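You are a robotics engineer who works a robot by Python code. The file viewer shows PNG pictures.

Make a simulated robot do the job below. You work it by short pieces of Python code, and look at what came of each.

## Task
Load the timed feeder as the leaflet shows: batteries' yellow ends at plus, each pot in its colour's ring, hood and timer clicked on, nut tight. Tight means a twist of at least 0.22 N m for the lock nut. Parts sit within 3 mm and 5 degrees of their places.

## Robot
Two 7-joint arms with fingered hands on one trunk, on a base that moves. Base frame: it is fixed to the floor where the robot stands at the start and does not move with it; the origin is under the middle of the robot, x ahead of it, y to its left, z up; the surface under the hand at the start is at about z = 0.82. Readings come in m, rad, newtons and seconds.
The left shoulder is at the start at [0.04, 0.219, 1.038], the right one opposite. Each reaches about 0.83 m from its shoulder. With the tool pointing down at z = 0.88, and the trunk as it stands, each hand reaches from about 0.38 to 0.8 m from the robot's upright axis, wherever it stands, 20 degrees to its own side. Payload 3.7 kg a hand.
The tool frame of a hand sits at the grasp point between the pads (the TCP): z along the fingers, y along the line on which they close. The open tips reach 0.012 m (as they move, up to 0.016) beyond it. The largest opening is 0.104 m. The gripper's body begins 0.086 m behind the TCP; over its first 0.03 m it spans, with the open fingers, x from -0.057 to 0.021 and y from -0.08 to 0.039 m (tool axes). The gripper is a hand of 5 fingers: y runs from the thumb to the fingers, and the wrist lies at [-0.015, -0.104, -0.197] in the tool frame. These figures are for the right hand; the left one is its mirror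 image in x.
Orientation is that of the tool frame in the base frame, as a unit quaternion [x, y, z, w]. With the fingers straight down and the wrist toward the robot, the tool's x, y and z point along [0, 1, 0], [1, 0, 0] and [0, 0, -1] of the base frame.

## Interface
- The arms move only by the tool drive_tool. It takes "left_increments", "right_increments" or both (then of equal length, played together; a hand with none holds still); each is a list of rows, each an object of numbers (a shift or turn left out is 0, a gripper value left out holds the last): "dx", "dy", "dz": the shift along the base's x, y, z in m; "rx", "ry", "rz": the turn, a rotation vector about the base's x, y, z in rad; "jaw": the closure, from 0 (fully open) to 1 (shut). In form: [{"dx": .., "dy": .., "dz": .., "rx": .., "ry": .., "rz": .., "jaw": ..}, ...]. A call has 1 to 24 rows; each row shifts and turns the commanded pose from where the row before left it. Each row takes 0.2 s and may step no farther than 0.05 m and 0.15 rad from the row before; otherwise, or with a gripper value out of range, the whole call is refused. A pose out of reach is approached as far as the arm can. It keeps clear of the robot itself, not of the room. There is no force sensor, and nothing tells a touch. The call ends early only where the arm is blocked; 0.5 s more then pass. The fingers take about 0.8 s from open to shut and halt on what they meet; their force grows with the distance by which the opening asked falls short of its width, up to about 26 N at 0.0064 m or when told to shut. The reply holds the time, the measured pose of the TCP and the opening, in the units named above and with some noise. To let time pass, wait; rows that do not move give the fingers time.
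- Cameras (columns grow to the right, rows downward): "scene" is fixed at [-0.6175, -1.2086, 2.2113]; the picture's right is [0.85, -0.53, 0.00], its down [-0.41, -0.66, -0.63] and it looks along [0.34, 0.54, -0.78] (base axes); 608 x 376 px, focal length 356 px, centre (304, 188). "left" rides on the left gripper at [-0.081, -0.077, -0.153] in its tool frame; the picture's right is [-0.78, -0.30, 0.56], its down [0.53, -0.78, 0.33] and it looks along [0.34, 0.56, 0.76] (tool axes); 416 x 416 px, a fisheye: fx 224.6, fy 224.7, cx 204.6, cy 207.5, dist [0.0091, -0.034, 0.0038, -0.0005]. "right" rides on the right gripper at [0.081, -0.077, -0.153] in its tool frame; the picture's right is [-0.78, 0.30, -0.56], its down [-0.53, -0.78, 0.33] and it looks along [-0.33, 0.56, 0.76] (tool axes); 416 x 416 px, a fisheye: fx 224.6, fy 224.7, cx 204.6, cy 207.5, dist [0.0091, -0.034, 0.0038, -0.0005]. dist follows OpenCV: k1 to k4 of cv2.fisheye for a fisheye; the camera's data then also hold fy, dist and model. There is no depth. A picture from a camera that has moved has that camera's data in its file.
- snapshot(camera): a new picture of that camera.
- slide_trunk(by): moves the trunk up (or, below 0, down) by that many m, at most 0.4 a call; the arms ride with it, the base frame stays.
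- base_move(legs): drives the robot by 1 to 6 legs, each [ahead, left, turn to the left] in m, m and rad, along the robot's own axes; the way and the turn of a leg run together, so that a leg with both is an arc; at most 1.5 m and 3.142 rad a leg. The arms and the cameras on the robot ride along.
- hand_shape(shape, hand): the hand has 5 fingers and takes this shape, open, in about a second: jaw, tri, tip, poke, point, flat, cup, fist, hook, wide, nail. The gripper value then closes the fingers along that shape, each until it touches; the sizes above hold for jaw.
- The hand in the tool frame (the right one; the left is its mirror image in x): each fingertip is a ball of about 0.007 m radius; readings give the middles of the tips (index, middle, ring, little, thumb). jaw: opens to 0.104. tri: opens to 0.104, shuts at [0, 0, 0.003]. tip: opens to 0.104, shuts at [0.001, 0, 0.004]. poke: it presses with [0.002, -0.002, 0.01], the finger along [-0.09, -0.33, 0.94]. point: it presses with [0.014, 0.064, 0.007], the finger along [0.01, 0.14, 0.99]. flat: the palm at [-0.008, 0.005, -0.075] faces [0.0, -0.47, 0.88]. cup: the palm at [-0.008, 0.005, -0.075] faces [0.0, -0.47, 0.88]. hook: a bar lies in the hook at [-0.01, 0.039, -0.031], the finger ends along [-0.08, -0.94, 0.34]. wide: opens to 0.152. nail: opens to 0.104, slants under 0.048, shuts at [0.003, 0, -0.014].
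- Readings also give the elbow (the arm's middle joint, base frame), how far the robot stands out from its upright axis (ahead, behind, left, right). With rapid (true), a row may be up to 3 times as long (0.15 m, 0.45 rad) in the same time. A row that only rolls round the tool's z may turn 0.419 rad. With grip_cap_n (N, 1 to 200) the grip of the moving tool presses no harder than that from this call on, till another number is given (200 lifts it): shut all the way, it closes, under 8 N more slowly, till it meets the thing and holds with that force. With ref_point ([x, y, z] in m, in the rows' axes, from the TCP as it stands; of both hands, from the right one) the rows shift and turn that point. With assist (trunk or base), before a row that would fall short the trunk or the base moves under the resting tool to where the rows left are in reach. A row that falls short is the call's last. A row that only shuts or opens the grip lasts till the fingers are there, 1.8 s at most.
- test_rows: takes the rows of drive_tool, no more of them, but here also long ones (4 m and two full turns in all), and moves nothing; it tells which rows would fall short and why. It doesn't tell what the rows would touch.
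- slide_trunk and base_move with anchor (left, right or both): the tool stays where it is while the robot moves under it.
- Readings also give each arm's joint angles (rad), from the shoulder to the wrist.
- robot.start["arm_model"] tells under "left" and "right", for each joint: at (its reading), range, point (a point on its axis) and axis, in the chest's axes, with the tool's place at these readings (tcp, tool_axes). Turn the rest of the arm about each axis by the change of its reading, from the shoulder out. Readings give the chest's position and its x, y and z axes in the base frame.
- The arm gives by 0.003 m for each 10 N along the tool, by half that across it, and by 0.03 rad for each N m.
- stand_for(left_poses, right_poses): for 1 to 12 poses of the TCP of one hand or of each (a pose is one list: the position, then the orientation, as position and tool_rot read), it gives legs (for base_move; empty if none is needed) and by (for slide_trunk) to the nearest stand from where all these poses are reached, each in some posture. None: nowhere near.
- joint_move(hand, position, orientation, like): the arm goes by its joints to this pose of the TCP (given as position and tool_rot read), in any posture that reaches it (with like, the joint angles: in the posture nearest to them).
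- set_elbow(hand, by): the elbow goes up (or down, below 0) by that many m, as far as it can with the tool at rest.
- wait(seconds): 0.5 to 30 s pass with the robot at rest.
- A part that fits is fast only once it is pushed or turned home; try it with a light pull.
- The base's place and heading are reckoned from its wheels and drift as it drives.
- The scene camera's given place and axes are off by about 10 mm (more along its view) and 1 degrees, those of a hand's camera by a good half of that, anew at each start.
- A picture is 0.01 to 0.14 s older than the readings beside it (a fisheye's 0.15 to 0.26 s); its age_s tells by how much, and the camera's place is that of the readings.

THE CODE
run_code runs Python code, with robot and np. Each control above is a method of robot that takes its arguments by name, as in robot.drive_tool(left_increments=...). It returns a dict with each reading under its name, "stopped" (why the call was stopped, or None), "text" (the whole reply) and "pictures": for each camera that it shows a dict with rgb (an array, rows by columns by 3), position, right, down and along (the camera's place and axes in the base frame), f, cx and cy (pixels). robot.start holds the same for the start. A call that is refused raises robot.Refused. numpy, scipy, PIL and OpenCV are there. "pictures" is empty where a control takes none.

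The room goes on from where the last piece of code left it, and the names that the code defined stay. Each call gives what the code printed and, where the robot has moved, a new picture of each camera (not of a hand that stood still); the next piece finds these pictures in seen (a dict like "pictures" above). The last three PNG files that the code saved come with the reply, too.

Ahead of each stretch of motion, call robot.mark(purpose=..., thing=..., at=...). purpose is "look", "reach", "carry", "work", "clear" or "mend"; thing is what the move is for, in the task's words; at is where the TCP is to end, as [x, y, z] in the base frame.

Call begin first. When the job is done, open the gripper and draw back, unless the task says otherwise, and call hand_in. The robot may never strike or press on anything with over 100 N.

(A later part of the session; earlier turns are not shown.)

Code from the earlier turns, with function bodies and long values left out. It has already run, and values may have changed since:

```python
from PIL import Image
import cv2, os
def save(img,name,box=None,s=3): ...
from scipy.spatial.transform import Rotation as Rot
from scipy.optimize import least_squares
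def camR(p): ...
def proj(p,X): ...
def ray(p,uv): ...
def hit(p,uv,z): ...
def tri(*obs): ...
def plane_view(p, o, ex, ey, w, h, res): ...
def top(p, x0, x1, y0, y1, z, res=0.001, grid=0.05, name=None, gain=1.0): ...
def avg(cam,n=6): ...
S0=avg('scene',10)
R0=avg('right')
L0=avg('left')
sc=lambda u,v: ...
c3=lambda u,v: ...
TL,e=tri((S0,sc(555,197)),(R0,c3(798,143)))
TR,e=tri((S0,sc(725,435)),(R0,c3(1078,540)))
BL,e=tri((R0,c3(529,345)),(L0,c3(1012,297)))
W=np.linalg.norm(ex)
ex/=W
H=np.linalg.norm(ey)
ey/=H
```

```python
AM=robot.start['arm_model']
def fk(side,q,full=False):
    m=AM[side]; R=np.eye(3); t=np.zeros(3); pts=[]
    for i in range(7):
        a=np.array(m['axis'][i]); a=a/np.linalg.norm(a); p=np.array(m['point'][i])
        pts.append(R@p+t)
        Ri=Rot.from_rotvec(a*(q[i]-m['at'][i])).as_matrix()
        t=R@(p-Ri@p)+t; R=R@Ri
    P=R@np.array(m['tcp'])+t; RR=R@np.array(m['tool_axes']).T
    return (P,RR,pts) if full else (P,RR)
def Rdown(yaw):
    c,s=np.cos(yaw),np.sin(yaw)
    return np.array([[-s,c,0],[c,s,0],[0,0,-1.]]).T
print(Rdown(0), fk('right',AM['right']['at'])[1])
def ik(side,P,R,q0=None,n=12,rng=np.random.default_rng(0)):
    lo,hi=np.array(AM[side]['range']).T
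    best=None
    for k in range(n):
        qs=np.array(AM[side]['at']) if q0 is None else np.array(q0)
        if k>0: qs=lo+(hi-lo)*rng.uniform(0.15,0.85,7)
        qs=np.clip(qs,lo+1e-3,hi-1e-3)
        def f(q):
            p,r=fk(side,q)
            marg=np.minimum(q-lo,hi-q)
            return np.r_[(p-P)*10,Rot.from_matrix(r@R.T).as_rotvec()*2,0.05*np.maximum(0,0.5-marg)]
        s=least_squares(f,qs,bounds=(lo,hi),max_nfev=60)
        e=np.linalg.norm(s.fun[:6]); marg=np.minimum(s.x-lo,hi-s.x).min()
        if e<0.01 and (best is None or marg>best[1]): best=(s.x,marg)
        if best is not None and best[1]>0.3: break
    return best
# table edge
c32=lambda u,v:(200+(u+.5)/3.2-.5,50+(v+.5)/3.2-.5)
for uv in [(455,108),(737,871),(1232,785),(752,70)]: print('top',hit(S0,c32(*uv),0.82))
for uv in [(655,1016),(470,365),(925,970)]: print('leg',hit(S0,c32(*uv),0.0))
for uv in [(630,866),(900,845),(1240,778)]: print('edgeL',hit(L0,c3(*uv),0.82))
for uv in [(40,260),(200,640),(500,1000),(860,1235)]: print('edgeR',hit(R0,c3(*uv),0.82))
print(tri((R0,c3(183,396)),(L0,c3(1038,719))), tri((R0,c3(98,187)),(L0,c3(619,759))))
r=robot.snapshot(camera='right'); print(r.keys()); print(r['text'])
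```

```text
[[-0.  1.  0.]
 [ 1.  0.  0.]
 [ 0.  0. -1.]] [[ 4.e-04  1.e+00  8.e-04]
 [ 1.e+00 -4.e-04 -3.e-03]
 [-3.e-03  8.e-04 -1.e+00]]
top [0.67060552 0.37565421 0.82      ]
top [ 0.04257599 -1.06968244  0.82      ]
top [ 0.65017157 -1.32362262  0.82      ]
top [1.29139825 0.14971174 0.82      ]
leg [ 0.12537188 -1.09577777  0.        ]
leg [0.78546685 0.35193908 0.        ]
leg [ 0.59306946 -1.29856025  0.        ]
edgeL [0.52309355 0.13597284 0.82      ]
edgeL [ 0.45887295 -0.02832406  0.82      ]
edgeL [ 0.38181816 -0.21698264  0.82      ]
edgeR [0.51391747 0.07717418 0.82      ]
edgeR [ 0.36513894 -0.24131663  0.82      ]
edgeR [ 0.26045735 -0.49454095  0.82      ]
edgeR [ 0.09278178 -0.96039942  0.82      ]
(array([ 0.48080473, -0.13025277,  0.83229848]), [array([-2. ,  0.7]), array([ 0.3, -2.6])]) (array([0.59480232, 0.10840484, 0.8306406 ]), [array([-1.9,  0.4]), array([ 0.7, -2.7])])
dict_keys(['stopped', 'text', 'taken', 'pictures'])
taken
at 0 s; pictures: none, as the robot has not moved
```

```python
A0=np.radians(-22.2); F0=np.array([0.53,-0.425,0])
def Rz(a): return Rot.from_rotvec([0,0,a]).as_matrix()
def T2B(u,v,z=0): return F0+Rz(A0)@np.array([u,v,z])
def B2T(X): return (np.asarray(X)-F0)@Rz(A0)
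for z in (0.05,0.1,0.15,0.2,0.25):
    print(z,[B2T(hit(R0,c3(*uv),z)).round(3)[:2] for uv in [(66,470),(300,850),(570,1095)]],[B2T(hit(S0,c32(*uv),z)).round(3)[:2] for uv in [(510,520),(580,760),(650,975)]])
def reach(side,stand,u,v,z,yaw,zc=1.037,R=None):
    su,sv,sh=stand
    Rb=Rz(np.radians(sh))
    P=Rb.T@(np.array([u,v,z])-np.array([su,sv,zc]))
    RR=Rb.T@(Rdown(np.radians(yaw)) if R is None else R)
    b=ik(side,P,RR,n=5)
    return None if b is None else round(b[1],2)
tg={'batt1':(0.013,-0.387,0.84),'batt4':(0.006,-0.508,0.84),'hold':(0,-0.155,0.85),'feed':(0,0,0.9),'hood':(0.225,-0.518,0.86),'ypot':(0.308,-0.647,0.84),'ppot':(0.317,-0.396,0.84),'nut':(-0.034,-0.61,0.83)}
for stand in [(-0.47,-0.28,22)]:
  for zc in (1.06,1.2):
    print(stand,zc)
    for k,t in tg.items():
        print(k,[(y,reach('right',stand,*t,y,zc)) for y in (-135,-90,-45,0,45,90,135,180)])
```

```text
0.05 [array([-0.139,  0.745]), array([-0.154, -0.071]), array([-0.13 , -0.758])] [array([-0.102,  0.279]), array([-0.121, -0.311]), array([-0.121, -0.718])]
0.1 [array([-0.146,  0.713]), array([-0.16 , -0.068]), array([-0.137, -0.725])] [array([-0.118,  0.245]), array([-0.136, -0.331]), array([-0.136, -0.728])]
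0.15 [array([-0.153,  0.681]), array([-0.166, -0.065]), array([-0.144, -0.692])] [array([-0.133,  0.212]), array([-0.151, -0.351]), array([-0.151, -0.738])]
0.2 [array([-0.16 ,  0.649]), array([-0.172, -0.061]), array([-0.151, -0.659])] [array([-0.148,  0.179]), array([-0.166, -0.37 ]), array([-0.166, -0.748])]
0.25 [array([-0.166,  0.617]), array([-0.178, -0.058]), array([-0.158, -0.626])] [array([-0.164,  0.146]), array([-0.181, -0.39 ]), array([-0.181, -0.759])]
(-0.47, -0.28, 22) 1.06
batt1 [(-135, np.float64(0.0)), (-90, np.float64(0.26)), (-45, np.float64(0.32)), (0, np.float64(0.15)), (45, np.float64(0.28)), (90, np.float64(0.55)), (135, np.float64(0.5)), (180, np.float64(0.33))]
batt4 [(-135, np.float64(0.24)), (-90, np.float64(0.12)), (-45, np.float64(0.17)), (0, np.float64(0.12)), (45, np.float64(0.35)), (90, np.float64(0.5)), (135, np.float64(0.45)), (180, np.float64(0.26))]
hold [(-135, None), (-90, np.float64(0.2)), (-45, np.float64(0.41)), (0, np.float64(0.5)), (45, np.float64(0.53)), (90, np.float64(0.76)), (135, np.float64(0.61)), (180, np.float64(0.31))]
feed [(-135, None), (-90, None), (-45, None), (0, np.float64(0.31)), (45, np.float64(0.5)), (90, np.float64(0.6)), (135, np.float64(0.32)), (180, None)]
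hood [(-135, None), (-90, np.float64(0.31)), (-45, np.float64(0.5)), (0, np.float64(0.62)), (45, np.float64(0.61)), (90, None), (135, None), (180, None)]
ypot [(-135, None), (-90, None), (-45, np.float64(0.65)), (0, np.float64(0.63)), (45, None), (90, None), (135, None), (180, None)]
ppot [(-135, None), (-90, None), (-45, np.float64(0.47)), (0, np.float64(0.71)), (45, np.float64(0.35)), (90, None), (135, None), (180, None)]
nut [(-135, np.float64(0.24)), (-90, np.float64(0.29)), (-45, np.float64(0.08)), (0, np.float64(0.15)), (45, np.float64(0.43)), (90, np.float64(0.4)), (135, np.float64(0.48)), (180, np.float64(0.3))]
(-0.47, -0.28, 22) 1.2
batt1 [(-135, np.float64(0.38)), (-90, np.float64(0.36)), (-45, np.float64(0.38)), (0, np.float64(0.32)), (45, np.float64(0.43)), (90, np.float64(0.73)), (135, np.float64(0.5)), (180, np.float64(0.5))]
batt4 [(-135, np.float64(0.36)), (-90, np.float64(0.14)), (-45, np.float64(0.3)), (0, np.float64(0.29)), (45, np.float64(0.5)), (90, np.float64(0.55)), (135, np.float64(0.5)), (180, np.float64(0.46))]
hold [(-135, np.float64(0.21)), (-90, np.float64(0.02)), (-45, np.float64(0.38)), (0, np.float64(0.5)), (45, np.float64(0.66)), (90, np.float64(0.89)), (135, np.float64(0.5)), (180, np.float64(0.45))]
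feed [(-135, None), (-90, None), (-45, None), (0, np.float64(0.3)), (45, np.float64(0.55)), (90, np.float64(0.57)), (135, np.float64(0.26)), (180, None)]
hood [(-135, None), (-90, np.float64(0.31)), (-45, np.float64(0.5)), (0, np.float64(0.9)), (45, np.float64(0.88)), (90, None), (135, None), (180, None)]
ypot [(-135, None), (-90, None), (-45, np.float64(0.25)), (0, np.float64(0.19)), (45, None), (90, None), (135, None), (180, None)]
ppot [(-135, None), (-90, None), (-45, None), (0, np.float64(0.62)), (45, None), (90, None), (135, None), (180, None)]
nut [(-135, np.float64(0.1)), (-90, np.float64(0.26)), (-45, np.float64(0.27)), (0, np.float64(0.33)), (45, np.float64(0.5)), (90, np.float64(0.5)), (135, np.float64(0.5)), (180, np.float64(0.33))]
at 0 s; pictures: none, as the robot has not moved
```

```python
robot.mark(purpose="reach",thing="batteries",at=[0.32,-0.89,1.05])
r=robot.base_move(legs=[[-0.012,-0.505,0.0]])
print(r['text'])
```

```text
t: 3.9
left_position: [0.4827, -0.5123, 1.0491]
left_tool_rot: [0.707, 0.707, 0.0, -0.001]
left_opening: 0.1038
left_shape: jaw
left_fingertips: [[-0.0055, 0.0582, 0.0027], [0.0117, 0.0587, 0.0041], [0.028, 0.0593, -0.0004], [0.0433, 0.0567, -0.0198], [0.0, -0.0594, 0.0019]]
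left_joint angles: [1.709, 0.183, -1.033, 1.6, 1.04, -1.965, 1.169]
left_elbow: [0.343, -0.2503, 1.0898]
right_position: [0.3247, -0.8987, 1.0504]
right_tool_rot: [0.708, 0.706, 0.0, -0.002]
right_opening: 0.1037
right_shape: jaw
right_fingertips: [[0.0058, 0.0584, 0.0032], [-0.0108, 0.0595, 0.0045], [-0.0283, 0.0589, 0.0], [-0.0428, 0.0566, -0.0192], [0.0003, -0.0589, 0.0021]]
right_joint angles: [0.419, 1.595, 0.407, 2.105, 1.684, -1.714, 0.55]
right_elbow: [0.0425, -1.0453, 1.0626]
trunk travel left (down, up): [-0.275, 0.196]
robot x, y, heading: [-0.007, -0.5089, -0.004]
stands out: [0.568, 0.409, 0.328, 0.603]
chest position: [-0.0077, -0.5119, 1.039]
chest axes: [[1.0, -0.0006, -0.0009], [0.0006, 1.0, 0.0019], [0.0009, -0.0019, 1.0]]
at 4 s; pictures: scene, right, left
```

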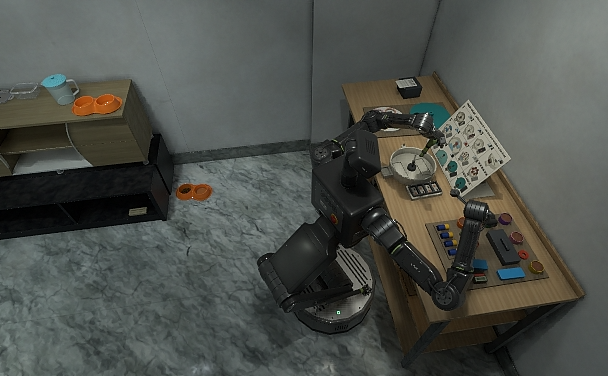

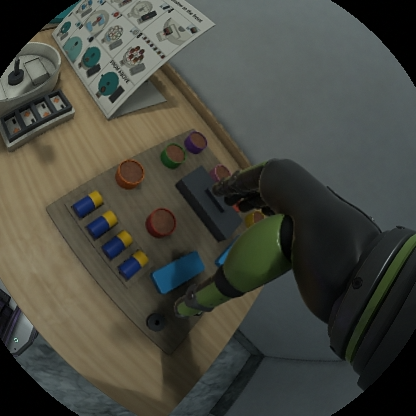

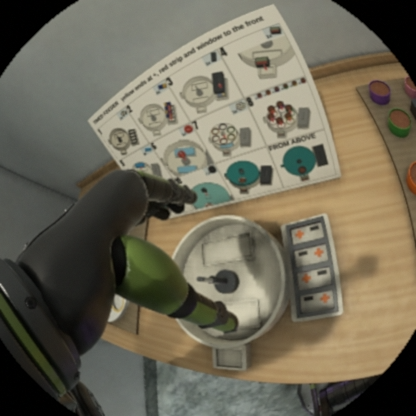

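```python
S1=avg('scene',8); R1=avg('right',10); L1=avg('left',10)
save(L1['rgb'],'a.png',None,3)
save(np.clip(R1['rgb']*1.6,0,255).astype(np.uint8),'b.png',None,3)
im=plane_view(L1,TL-0.02*ex-0.02*ey,ex,ey,W+.05,H+.04,0.00035)
Image.fromarray(np.clip(im*1.2,0,255).astype(np.uint8)).save('c.png')
```

```text
at 4 s; pictures: a.png, b.png, c.png
```

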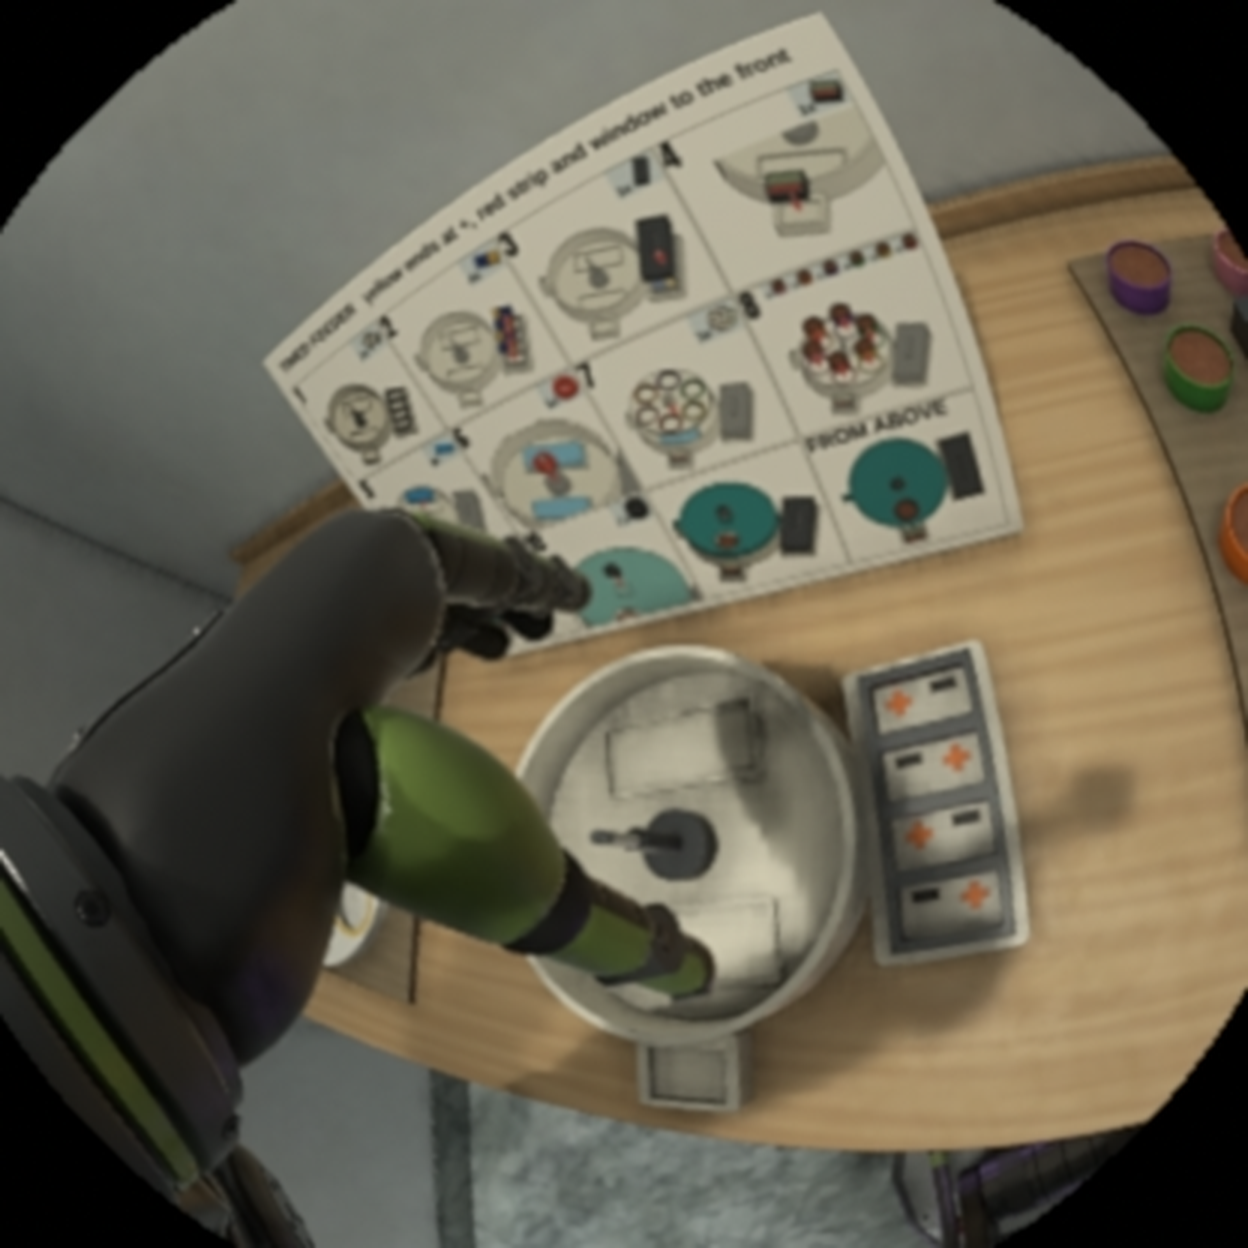

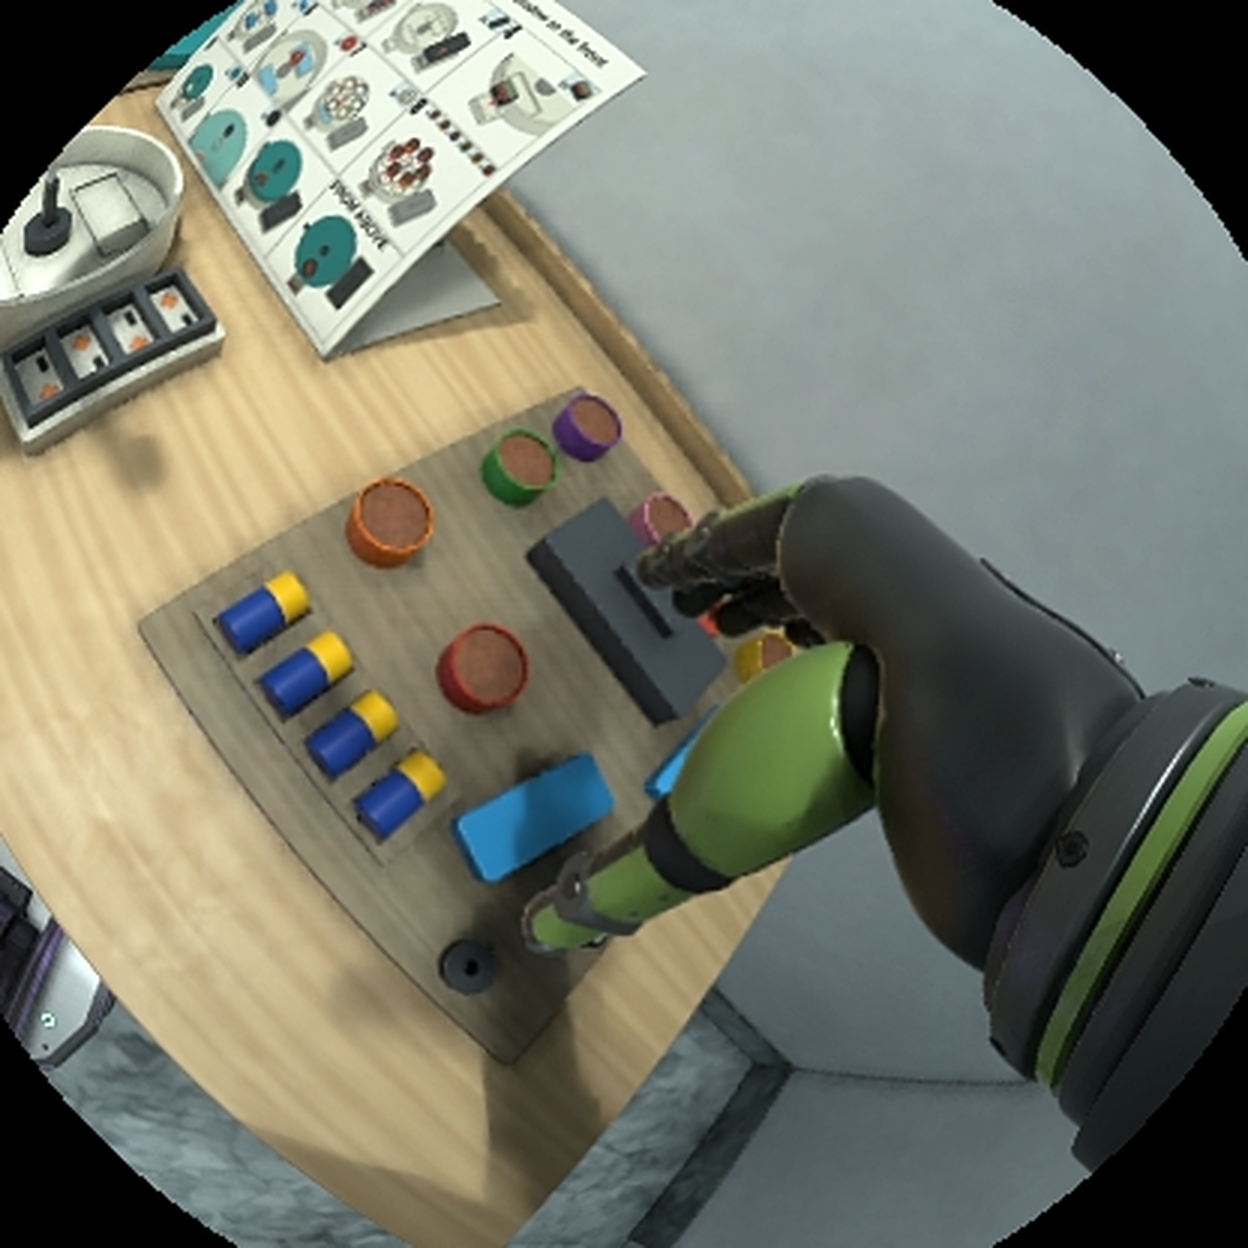

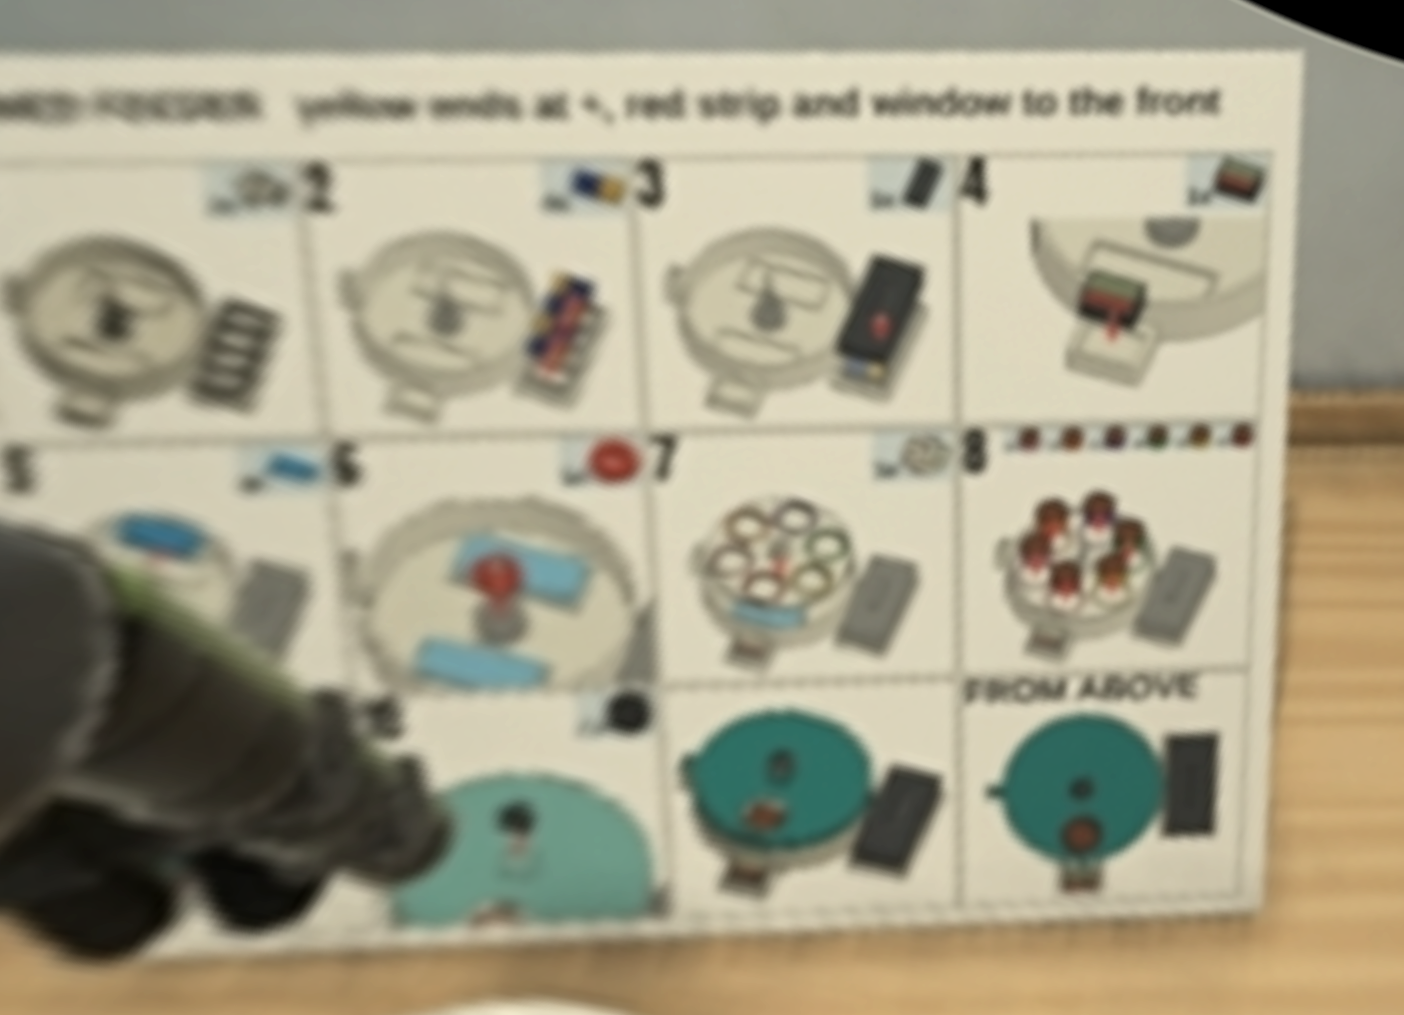

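```python
ps=[robot.snapshot(camera='right')['pictures']['right'] for i in range(6)]
for p in ps: print(p['position'],p['along'],p['right'],p['age_s'])
print(np.std([p['rgb'].astype(float) for p in ps],0).mean())
def ttop(p,u0,u1,v0,v1,z,res=0.0005,grid=0.02,name=None,gain=1.0):
    Rr=Rz(A0)
    im=plane_view(p,T2B(u1,v1,z),-Rr[:,1],-Rr[:,0],v1-v0,u1-u0,res)
    im=np.clip(im.astype(float)*gain,0,255).astype(np.uint8).copy()
    if grid:
        us=np.arange(np.ceil(u0/grid)*grid,u1,grid); vs=np.arange(np.ceil(v0/grid)*grid,v1,grid)
        for x in us:
            r=int(round((u1-x)/res)); cv2.putText(im,'%d'%round(x*1000),(2,r+4),cv2.FONT_HERSHEY_SIMPLEX,0.4,(255,255,0),1)
            for y in vs:
                c=int(round((v1-y)/res)); cv2.drawMarker(im,(c,r),(0,255,255),cv2.MARKER_CROSS,5,1)
        for y in vs:
            c=int(round((v1-y)/res)); cv2.putText(im,'%d'%round(y*1000),(c-14,12),cv2.FONT_HERSHEY_SIMPLEX,0.35,(255,255,0),1)
    if name: Image.fromarray(im).save(name)
    return im
ttop(R1,-0.12,0.40,-0.72,-0.08,0.83,name='a.png',gain=1.7)
ttop(L1,-0.22,0.2,-0.4,0.2,0.83,name='b.png',gain=1.3)
ttop(R0,-0.22,0.2,-0.4,0.2,0.83,name='c.png',gain=1.3)
```

```text
[ 0.2487 -0.8172  1.204 ] [ 0.5553 -0.3323 -0.7624] [ 0.2965 -0.7774  0.5547] 0.175
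[ 0.2487 -0.8172  1.204 ] [ 0.5553 -0.3323 -0.7624] [ 0.2965 -0.7774  0.5547] 0.175
[ 0.2487 -0.8172  1.204 ] [ 0.5553 -0.3323 -0.7624] [ 0.2965 -0.7774  0.5547] 0.175
[ 0.2487 -0.8172  1.204 ] [ 0.5553 -0.3323 -0.7624] [ 0.2965 -0.7774  0.5547] 0.175
[ 0.2487 -0.8172  1.204 ] [ 0.5553 -0.3323 -0.7624] [ 0.2965 -0.7774  0.5547] 0.175
[ 0.2487 -0.8172  1.204 ] [ 0.5553 -0.3323 -0.7624] [ 0.2965 -0.7774  0.5547] 0.175
3.696373296065041
at 4 s; pictures: a.png, b.png, c.png
```

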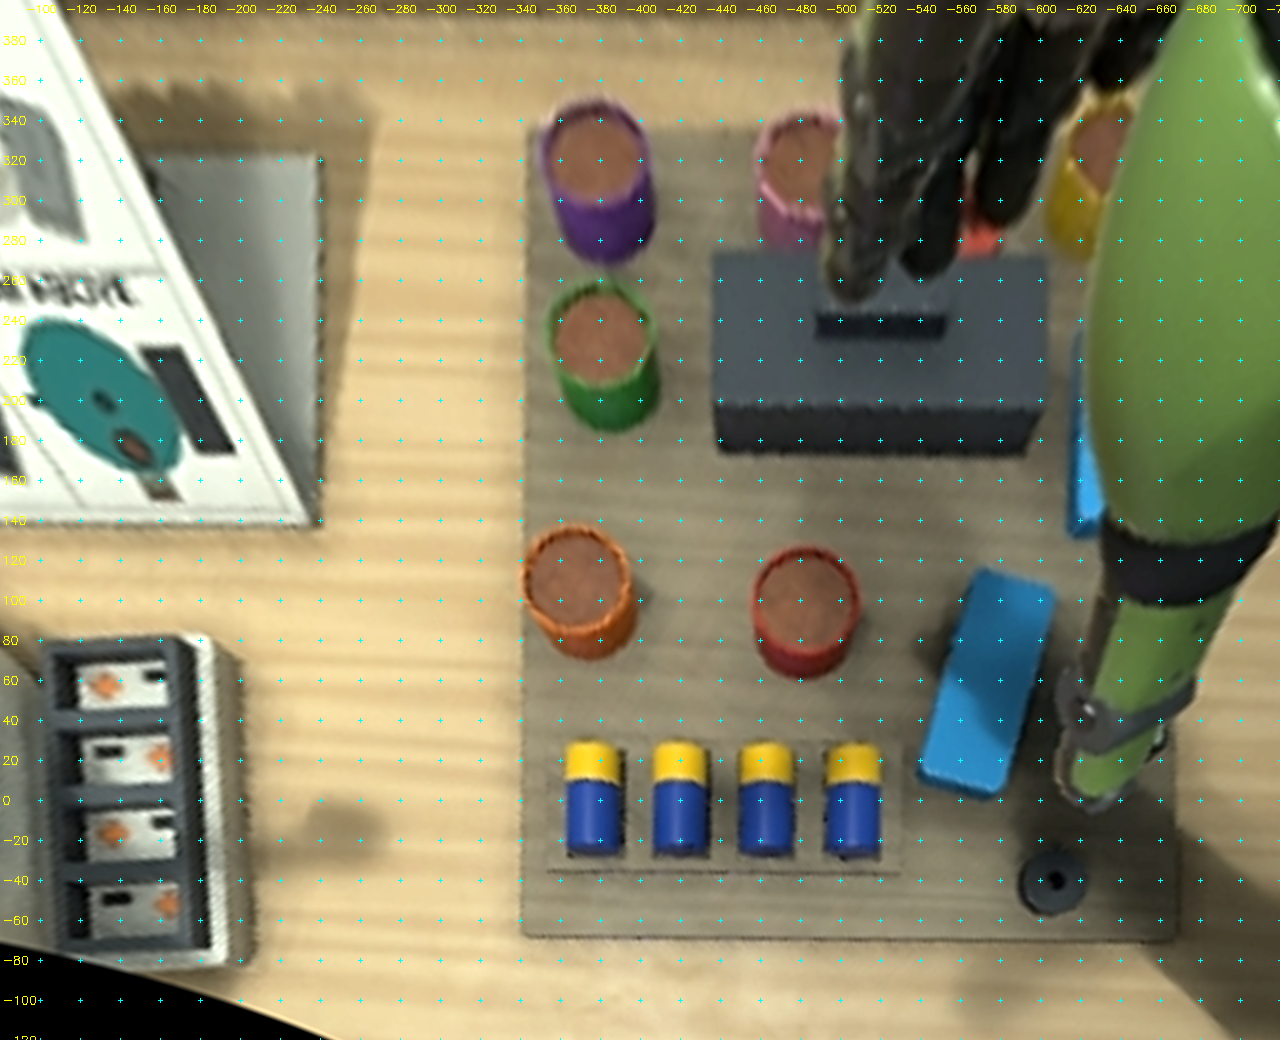

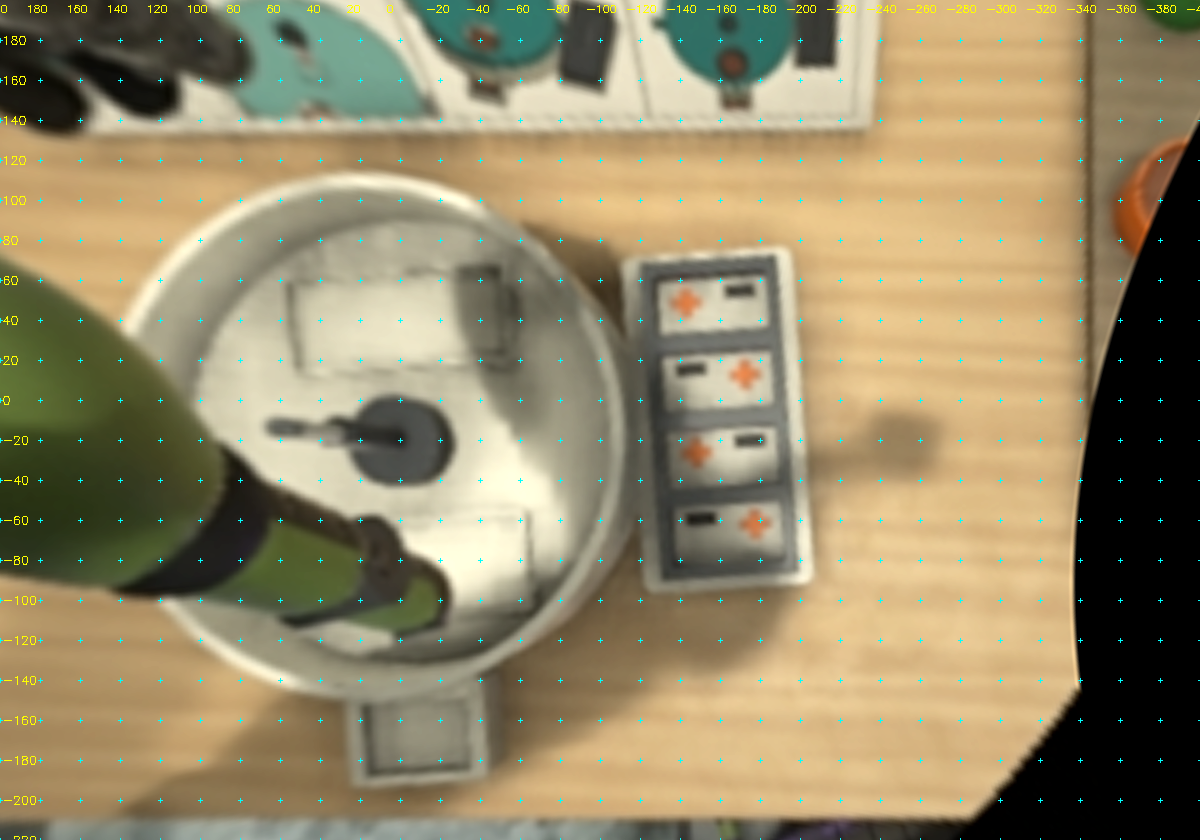

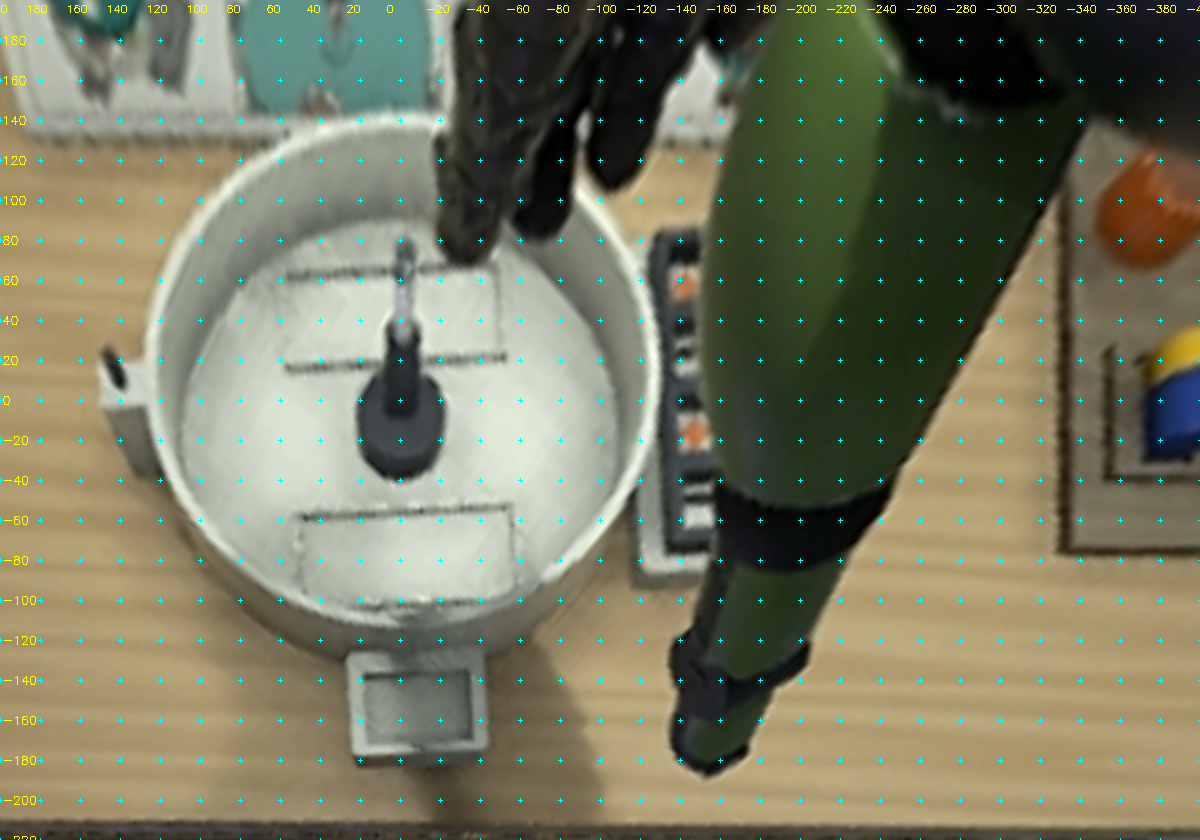

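```python
from scipy.spatial.transform import Slerp
from scipy.interpolate import CubicSpline, PchipInterpolator
LAST=r0=robot.start
STATE={}
def upd(r):
    for k,v in r.items():
        if k not in('pictures','text'): STATE[k]=v
upd(robot.start)
STATE.update({'left_position':[0.4827,-0.5123,1.0491],'left_tool_rot':[0.707,0.707,0,-0.001],'right_position':[0.3247,-0.8987,1.0504],'right_tool_rot':[0.708,0.706,0,-0.002]})
def pose(side): return np.array(STATE[side+'_position'],float),Rot.from_quat(STATE[side+'_tool_rot']).as_matrix()
def RT(yawdeg,tilt=0,roll=0):
    # tool down, yaw in the table frame; tilt about tool x, roll about tool y
    return Rdown(A0+np.radians(yawdeg))@Rot.from_euler('xy',[tilt,roll],degrees=True).as_matrix()
def mkrows(P0,R0_,wps,vmax=0.04,wmax=0.13,n=None,ease=True,jaw=None):
    # wps: list of (P,R); smooth path through them
    Ps=np.array([P0]+[w[0] for w in wps]); Rs=Rot.from_matrix([R0_]+[w[1] for w in wps])
    d=[max(np.linalg.norm(Ps[i+1]-Ps[i])/vmax,(Rs[i+1]*Rs[i].inv()).magnitude()/wmax,1e-3) for i in range(len(wps))]
    s=np.r_[0,np.cumsum(d)]
    fP=PchipInterpolator(s,Ps) if len(wps)>1 else (lambda t:Ps[0]+(Ps[1]-Ps[0])*(np.asarray(t)/s[-1])[:,None])
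    fR=Slerp(s,Rs)
    N=n or max(1,int(np.ceil(s[-1]+(1.5 if ease and s[-1]>1.5 else 0))))
    while True:
        w=np.ones(N)
        if ease and N>=4: w[0]=w[-1]=0.45; w[1]=w[-2]=0.85
        t=np.r_[0,np.cumsum(w)]; t=np.clip(t/t[-1]*s[-1],0,s[-1])
        PP=fP(t); RR=fR(t)
        dP=np.diff(PP,axis=0); dR=np.array([(RR[i+1]*RR[i].inv()).as_rotvec() for i in range(N)])
        if np.linalg.norm(dP,axis=1).max()<=0.0495 and np.linalg.norm(dR,axis=1).max()<=0.148: break
        N+=1
    rows=[dict(dx=float(a[0]),dy=float(a[1]),dz=float(a[2]),rx=float(b[0]),ry=float(b[1]),rz=float(b[2])) for a,b in zip(dP,dR)]
    if jaw is not None:
        if np.isscalar(jaw): rows[0]['jaw']=float(jaw)
        else:
            for i,j in jaw.items(): rows[min(i,N-1)]['jaw']=float(j)
    return rows
def plan(side,wps,**k):
    P,R=pose(side); return mkrows(P,R,wps,**k)
def test(side,rows):
    r=robot.test_rows(**{side+'_increments':rows}); print(len(rows),r['text']); return r
for y,v in ((90,-0.505),(-90,-0.378)):
    rows=plan('right',[(T2B(0,v,0.93),RT(y))]); 
    rows+=mkrows(T2B(0,v,0.93),RT(y),[(T2B(0,v,0.845),RT(y))],ease=False)
    t=test('right',rows)
rowsL=plan('left',[(T2B(-0.07,0.27,1.03),RT(-20))]); t=test('left',rowsL); print(t.keys())
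```

```text
14 every row is in reach
right fingertips at the last pose, as now bent (base frame): [[0.356, -0.836, 0.844], [0.372, -0.842, 0.843], [0.388, -0.848, 0.847], [0.401, -0.856, 0.866], [0.317, -0.947, 0.845]]
20 every row is in reach
right fingertips at the last pose, as now bent (base frame): [[0.371, -0.831, 0.844], [0.355, -0.826, 0.843], [0.339, -0.819, 0.847], [0.326, -0.812, 0.866], [0.409, -0.72, 0.845]]
11 every row is in reach
left fingertips at the last pose, as now bent (base frame): [[0.606, -0.192, 1.028], [0.618, -0.18, 1.027], [0.63, -0.168, 1.031], [0.638, -0.155, 1.05], [0.523, -0.108, 1.029]]
dict_keys(['stopped', 'text', 'every row is in reach', 'left fingertips at the last pose, as now bent (base frame)', 'pictures'])
at 4 s; pictures: scene
```

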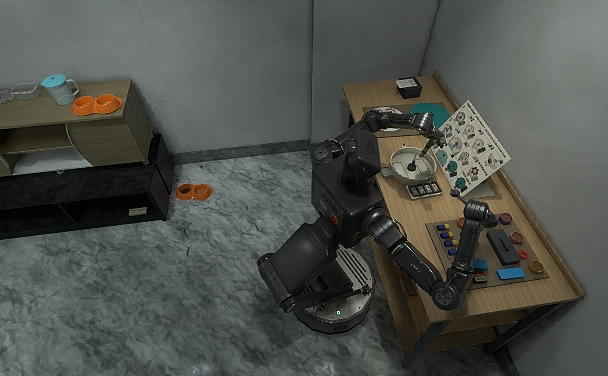

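```python
V={}  # views
def grab(name,cam='right',n=6):
    p=avg(cam,n); p['cam']=cam; p['stand']=STAND
    if cam!='scene': p['tcp'],p['tR']=pose(cam); p['tips']=np.array(STATE[cam+'_fingertips'])
    V[name]=p; return p
for nm,p,cam,st in (('R0',R0,'right',0),('L0',L0,'left',0),('R1',R1,'right',1),('L1',L1,'left',1),('S0',S0,'scene',0),('S1',S1,'scene',0)):
    p['cam']=cam;p['stand']=st;V[nm]=p
R0['tcp'],R0['tR']=np.array(robot.start['right_position']),Rot.from_quat(robot.start['right_tool_rot']).as_matrix()
L0['tcp'],L0['tR']=np.array(robot.start['left_position']),Rot.from_quat(robot.start['left_tool_rot']).as_matrix()
R1['tcp'],R1['tR']=pose('right'); L1['tcp'],L1['tR']=pose('left')
STAND=1
def yawof(R): return np.degrees(np.arctan2(R[1,1],R[0,1])-A0)
def show(side):
    P,R=pose(side); print(side,'T',(B2T(P)*1000).round(1),'yaw %.2f'%yawof(R),'zaxis',(R[:,2]@Rz(A0)).round(4),'open',STATE[side+'_opening'],'q',STATE[side+'_joint angles'],'chest z',STATE['chest position'][2],'t',STATE['t'])
def drive(right=None,left=None,**k):
    a={}
    if right is not None and left is not None:
        n=max(len(right),len(left)); right=right+[{}]*(n-len(right)); left=left+[{}]*(n-len(left))
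        right=[x or {'dx':0.0} for x in right]; left=[x or {'dx':0.0} for x in left]
    if right is not None: a['right_increments']=right
    if left is not None: a['left_increments']=left
    r=robot.drive_tool(**a,**k); upd(r)
    if r['stopped']: print('STOPPED',r['stopped'])
    if right is not None: show('right')
    if left is not None: show('left')
    return r
robot.mark(purpose="reach",thing="battery",at=list(T2B(0,-0.505,0.845)))
r=robot.hand_shape(shape='tri',hand='right'); upd(r); print(STATE['right_fingertips'],STATE['right_opening'])
rowsL=plan('left',[(T2B(-0.07,0.27,1.03),RT(-20))])
rowsR=plan('right',[(T2B(0.01,-0.505,0.96),RT(60))],n=len(rowsL),jaw={2:0.62})
r=drive(rowsR,rowsL); print(r['text'])
R2=grab('R2'); L2=grab('L2','left')
save(np.clip(R2['rgb']*1.5,0,255).astype(np.uint8),'a.png',None,3)
```

```text
[[0.0093, 0.0577, 0.0027], [-0.0087, 0.0587, 0.0044], [-0.0249, -0.0066, -0.0524], [-0.037, -0.0092, -0.0567], [0.0003, -0.0589, 0.0021]] 0.1018
right T [   9.7 -504.6  962.8] yaw 59.99 zaxis [ 2.e-03 -1.e-04 -1.e+00] open 0.0394 q [0.297, 1.25, 0.428, 1.998, 1.714, -1.726, -0.187] chest z 1.0356 t 8.1
left T [ -71.7  268.7 1029.6] yaw -19.64 zaxis [-0.0029  0.0028 -1.    ] open 0.1038 q [1.639, 0.836, -0.906, 1.026, 1.564, -1.649, -0.515] chest z 1.0356 t 8.1
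t: 8.1
left_position: [0.5652, -0.1491, 1.0296]
left_tool_rot: [0.913, 0.408, 0.0, -0.002]
left_opening: 0.1038
left_shape: jaw
left_fingertips: [[-0.0055, 0.0582, 0.0027], [0.0117, 0.0587, 0.0041], [0.028, 0.0593, -0.0004], [0.0433, 0.0567, -0.0198], [0.0, -0.0594, 0.0019]]
left_joint angles: [1.639, 0.836, -0.906, 1.026, 1.564, -1.649, -0.515]
left_elbow: [0.2557, -0.067, 1.065]
right_position: [0.3483, -0.8959, 0.9628]
right_tool_rot: [0.44, 0.898, 0.0, 0.001]
right_opening: 0.0394
right_shape: tri
right_fingertips: [[0.0079, 0.0274, 0.0042], [-0.0093, 0.0264, 0.0042], [-0.0245, -0.0065, -0.0547], [-0.0359, -0.0077, -0.0619], [-0.0005, -0.0263, 0.0031]]
right_joint angles: [0.297, 1.25, 0.428, 1.998, 1.714, -1.726, -0.187]
right_elbow: [0.0742, -1.0334, 0.9548]
left joints allow a turn about the tool's z of: [0.524, -2.793]
right joints allow a turn about the tool's z of: [3.316, -1.222]
trunk travel left (down, up): [-0.275, 0.196]
robot x, y, heading: [-0.007, -0.5089, -0.004]
stands out: [0.656, 0.41, 0.518, 0.592]
chest position: [-0.0082, -0.5113, 1.0356]
chest axes: [[1.0, -0.0005, -0.001], [0.0005, 1.0, 0.0003], [0.001, -0.0003, 1.0]]
at 8 s; pictures: scene, right, left, a.png
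```

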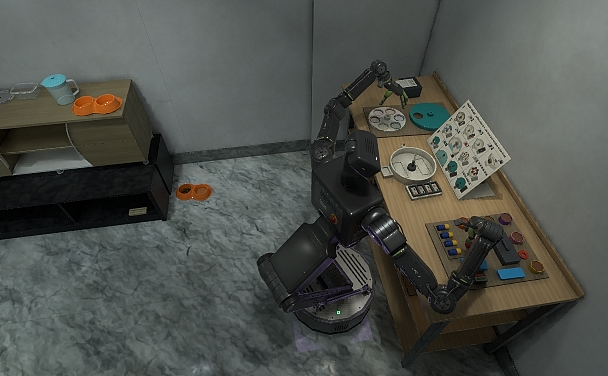

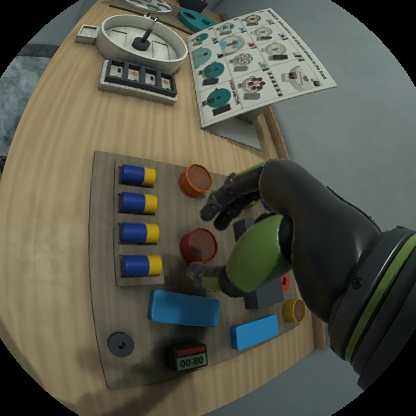

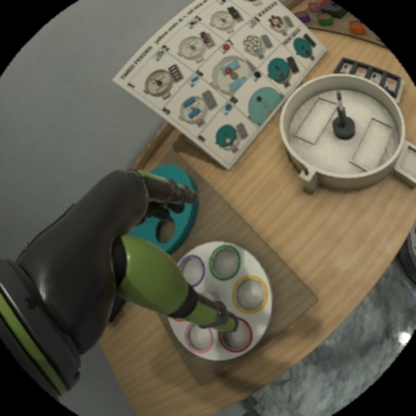

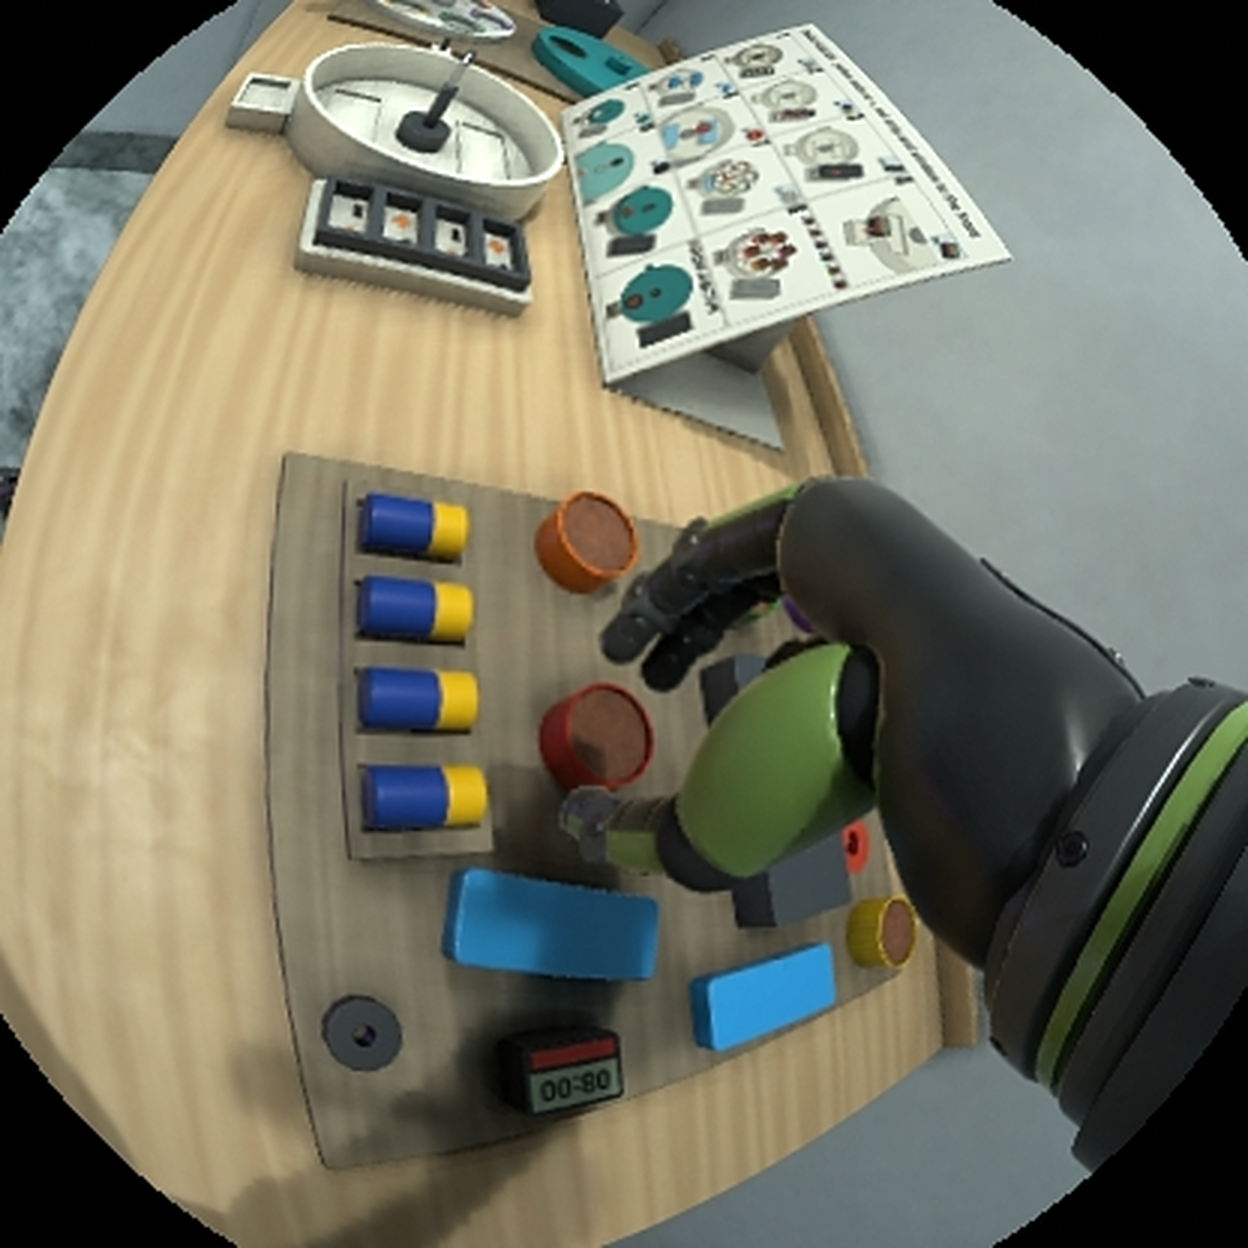

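```python
for n in ['R0','R1','R2','L0','L1','L2']:
    p=V[n]; print(n,((p['position']-p['tcp'])@p['tR']*1000).round(1),Rot.from_matrix(p['tR'].T@camR(p)).as_rotvec().round(4))
def crop(p,c,half=30,s=8,gain=1.5,marks=None):
    x0,y0=int(round(c[0]))-half,int(round(c[1]))-half
    M=np.array([[1/s,0,x0+0.5/s-0.5],[0,1/s,y0+0.5/s-0.5]])
    im=cv2.warpAffine(p['rgb'],M,(2*half*s,2*half*s),flags=cv2.INTER_CUBIC|cv2.WARP_INVERSE_MAP)
    im=np.clip(im.astype(float)*gain,0,255).astype(np.uint8).copy()
    if marks is not None:
        for m in np.reshape(marks,(-1,2)):
            q=((m[0]-x0+0.5)*s-0.5,(m[1]-y0+0.5)*s-0.5)
            cv2.circle(im,(int(round(q[0]*16)),int(round(q[1]*16))),20,(0,255,255),-1,cv2.LINE_AA,4)
    return im,(x0,y0)
tp=R2['tcp']+R2['tips']@R2['tR'].T
uv=proj(R2,tp); print(uv)
im,o=crop(R2,(215,240),70,8,2.2,uv); Image.fromarray(im).save('a.png'); print(o)
ttop(R2,-0.12,0.40,-0.72,-0.08,0.83,name='b.png',gain=1.7)
ttop(L2,-0.22,0.4,-0.25,0.55,0.83,0.0007,name='c.png',gain=1.3)
```

```text
R0 [  81.5  -78.5 -154. ] [-0.675   0.6751  2.5062]
R1 [  81.7  -76.7 -153.2] [-0.6737  0.675   2.5034]
R2 [  81.1  -76.3 -151.2] [-0.6736  0.6704  2.5075]
L0 [ -80.3  -77.8 -151.9] [-0.6764 -0.6711 -2.5056]
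L1 [ -82.9  -76.2 -153.2] [-0.6766 -0.6714 -2.5084]
L2 [ -79.9  -76.2 -152.2] [-0.6701 -0.673  -2.5072]
[[205.83872777 218.76231156]
 [219.99922796 229.27757621]
 [275.48882873 256.98274434]
 [292.79730312 263.19988281]
 [194.96438381 277.91163222]]
(145, 170)
at 8 s; pictures: a.png, b.png, c.png
```

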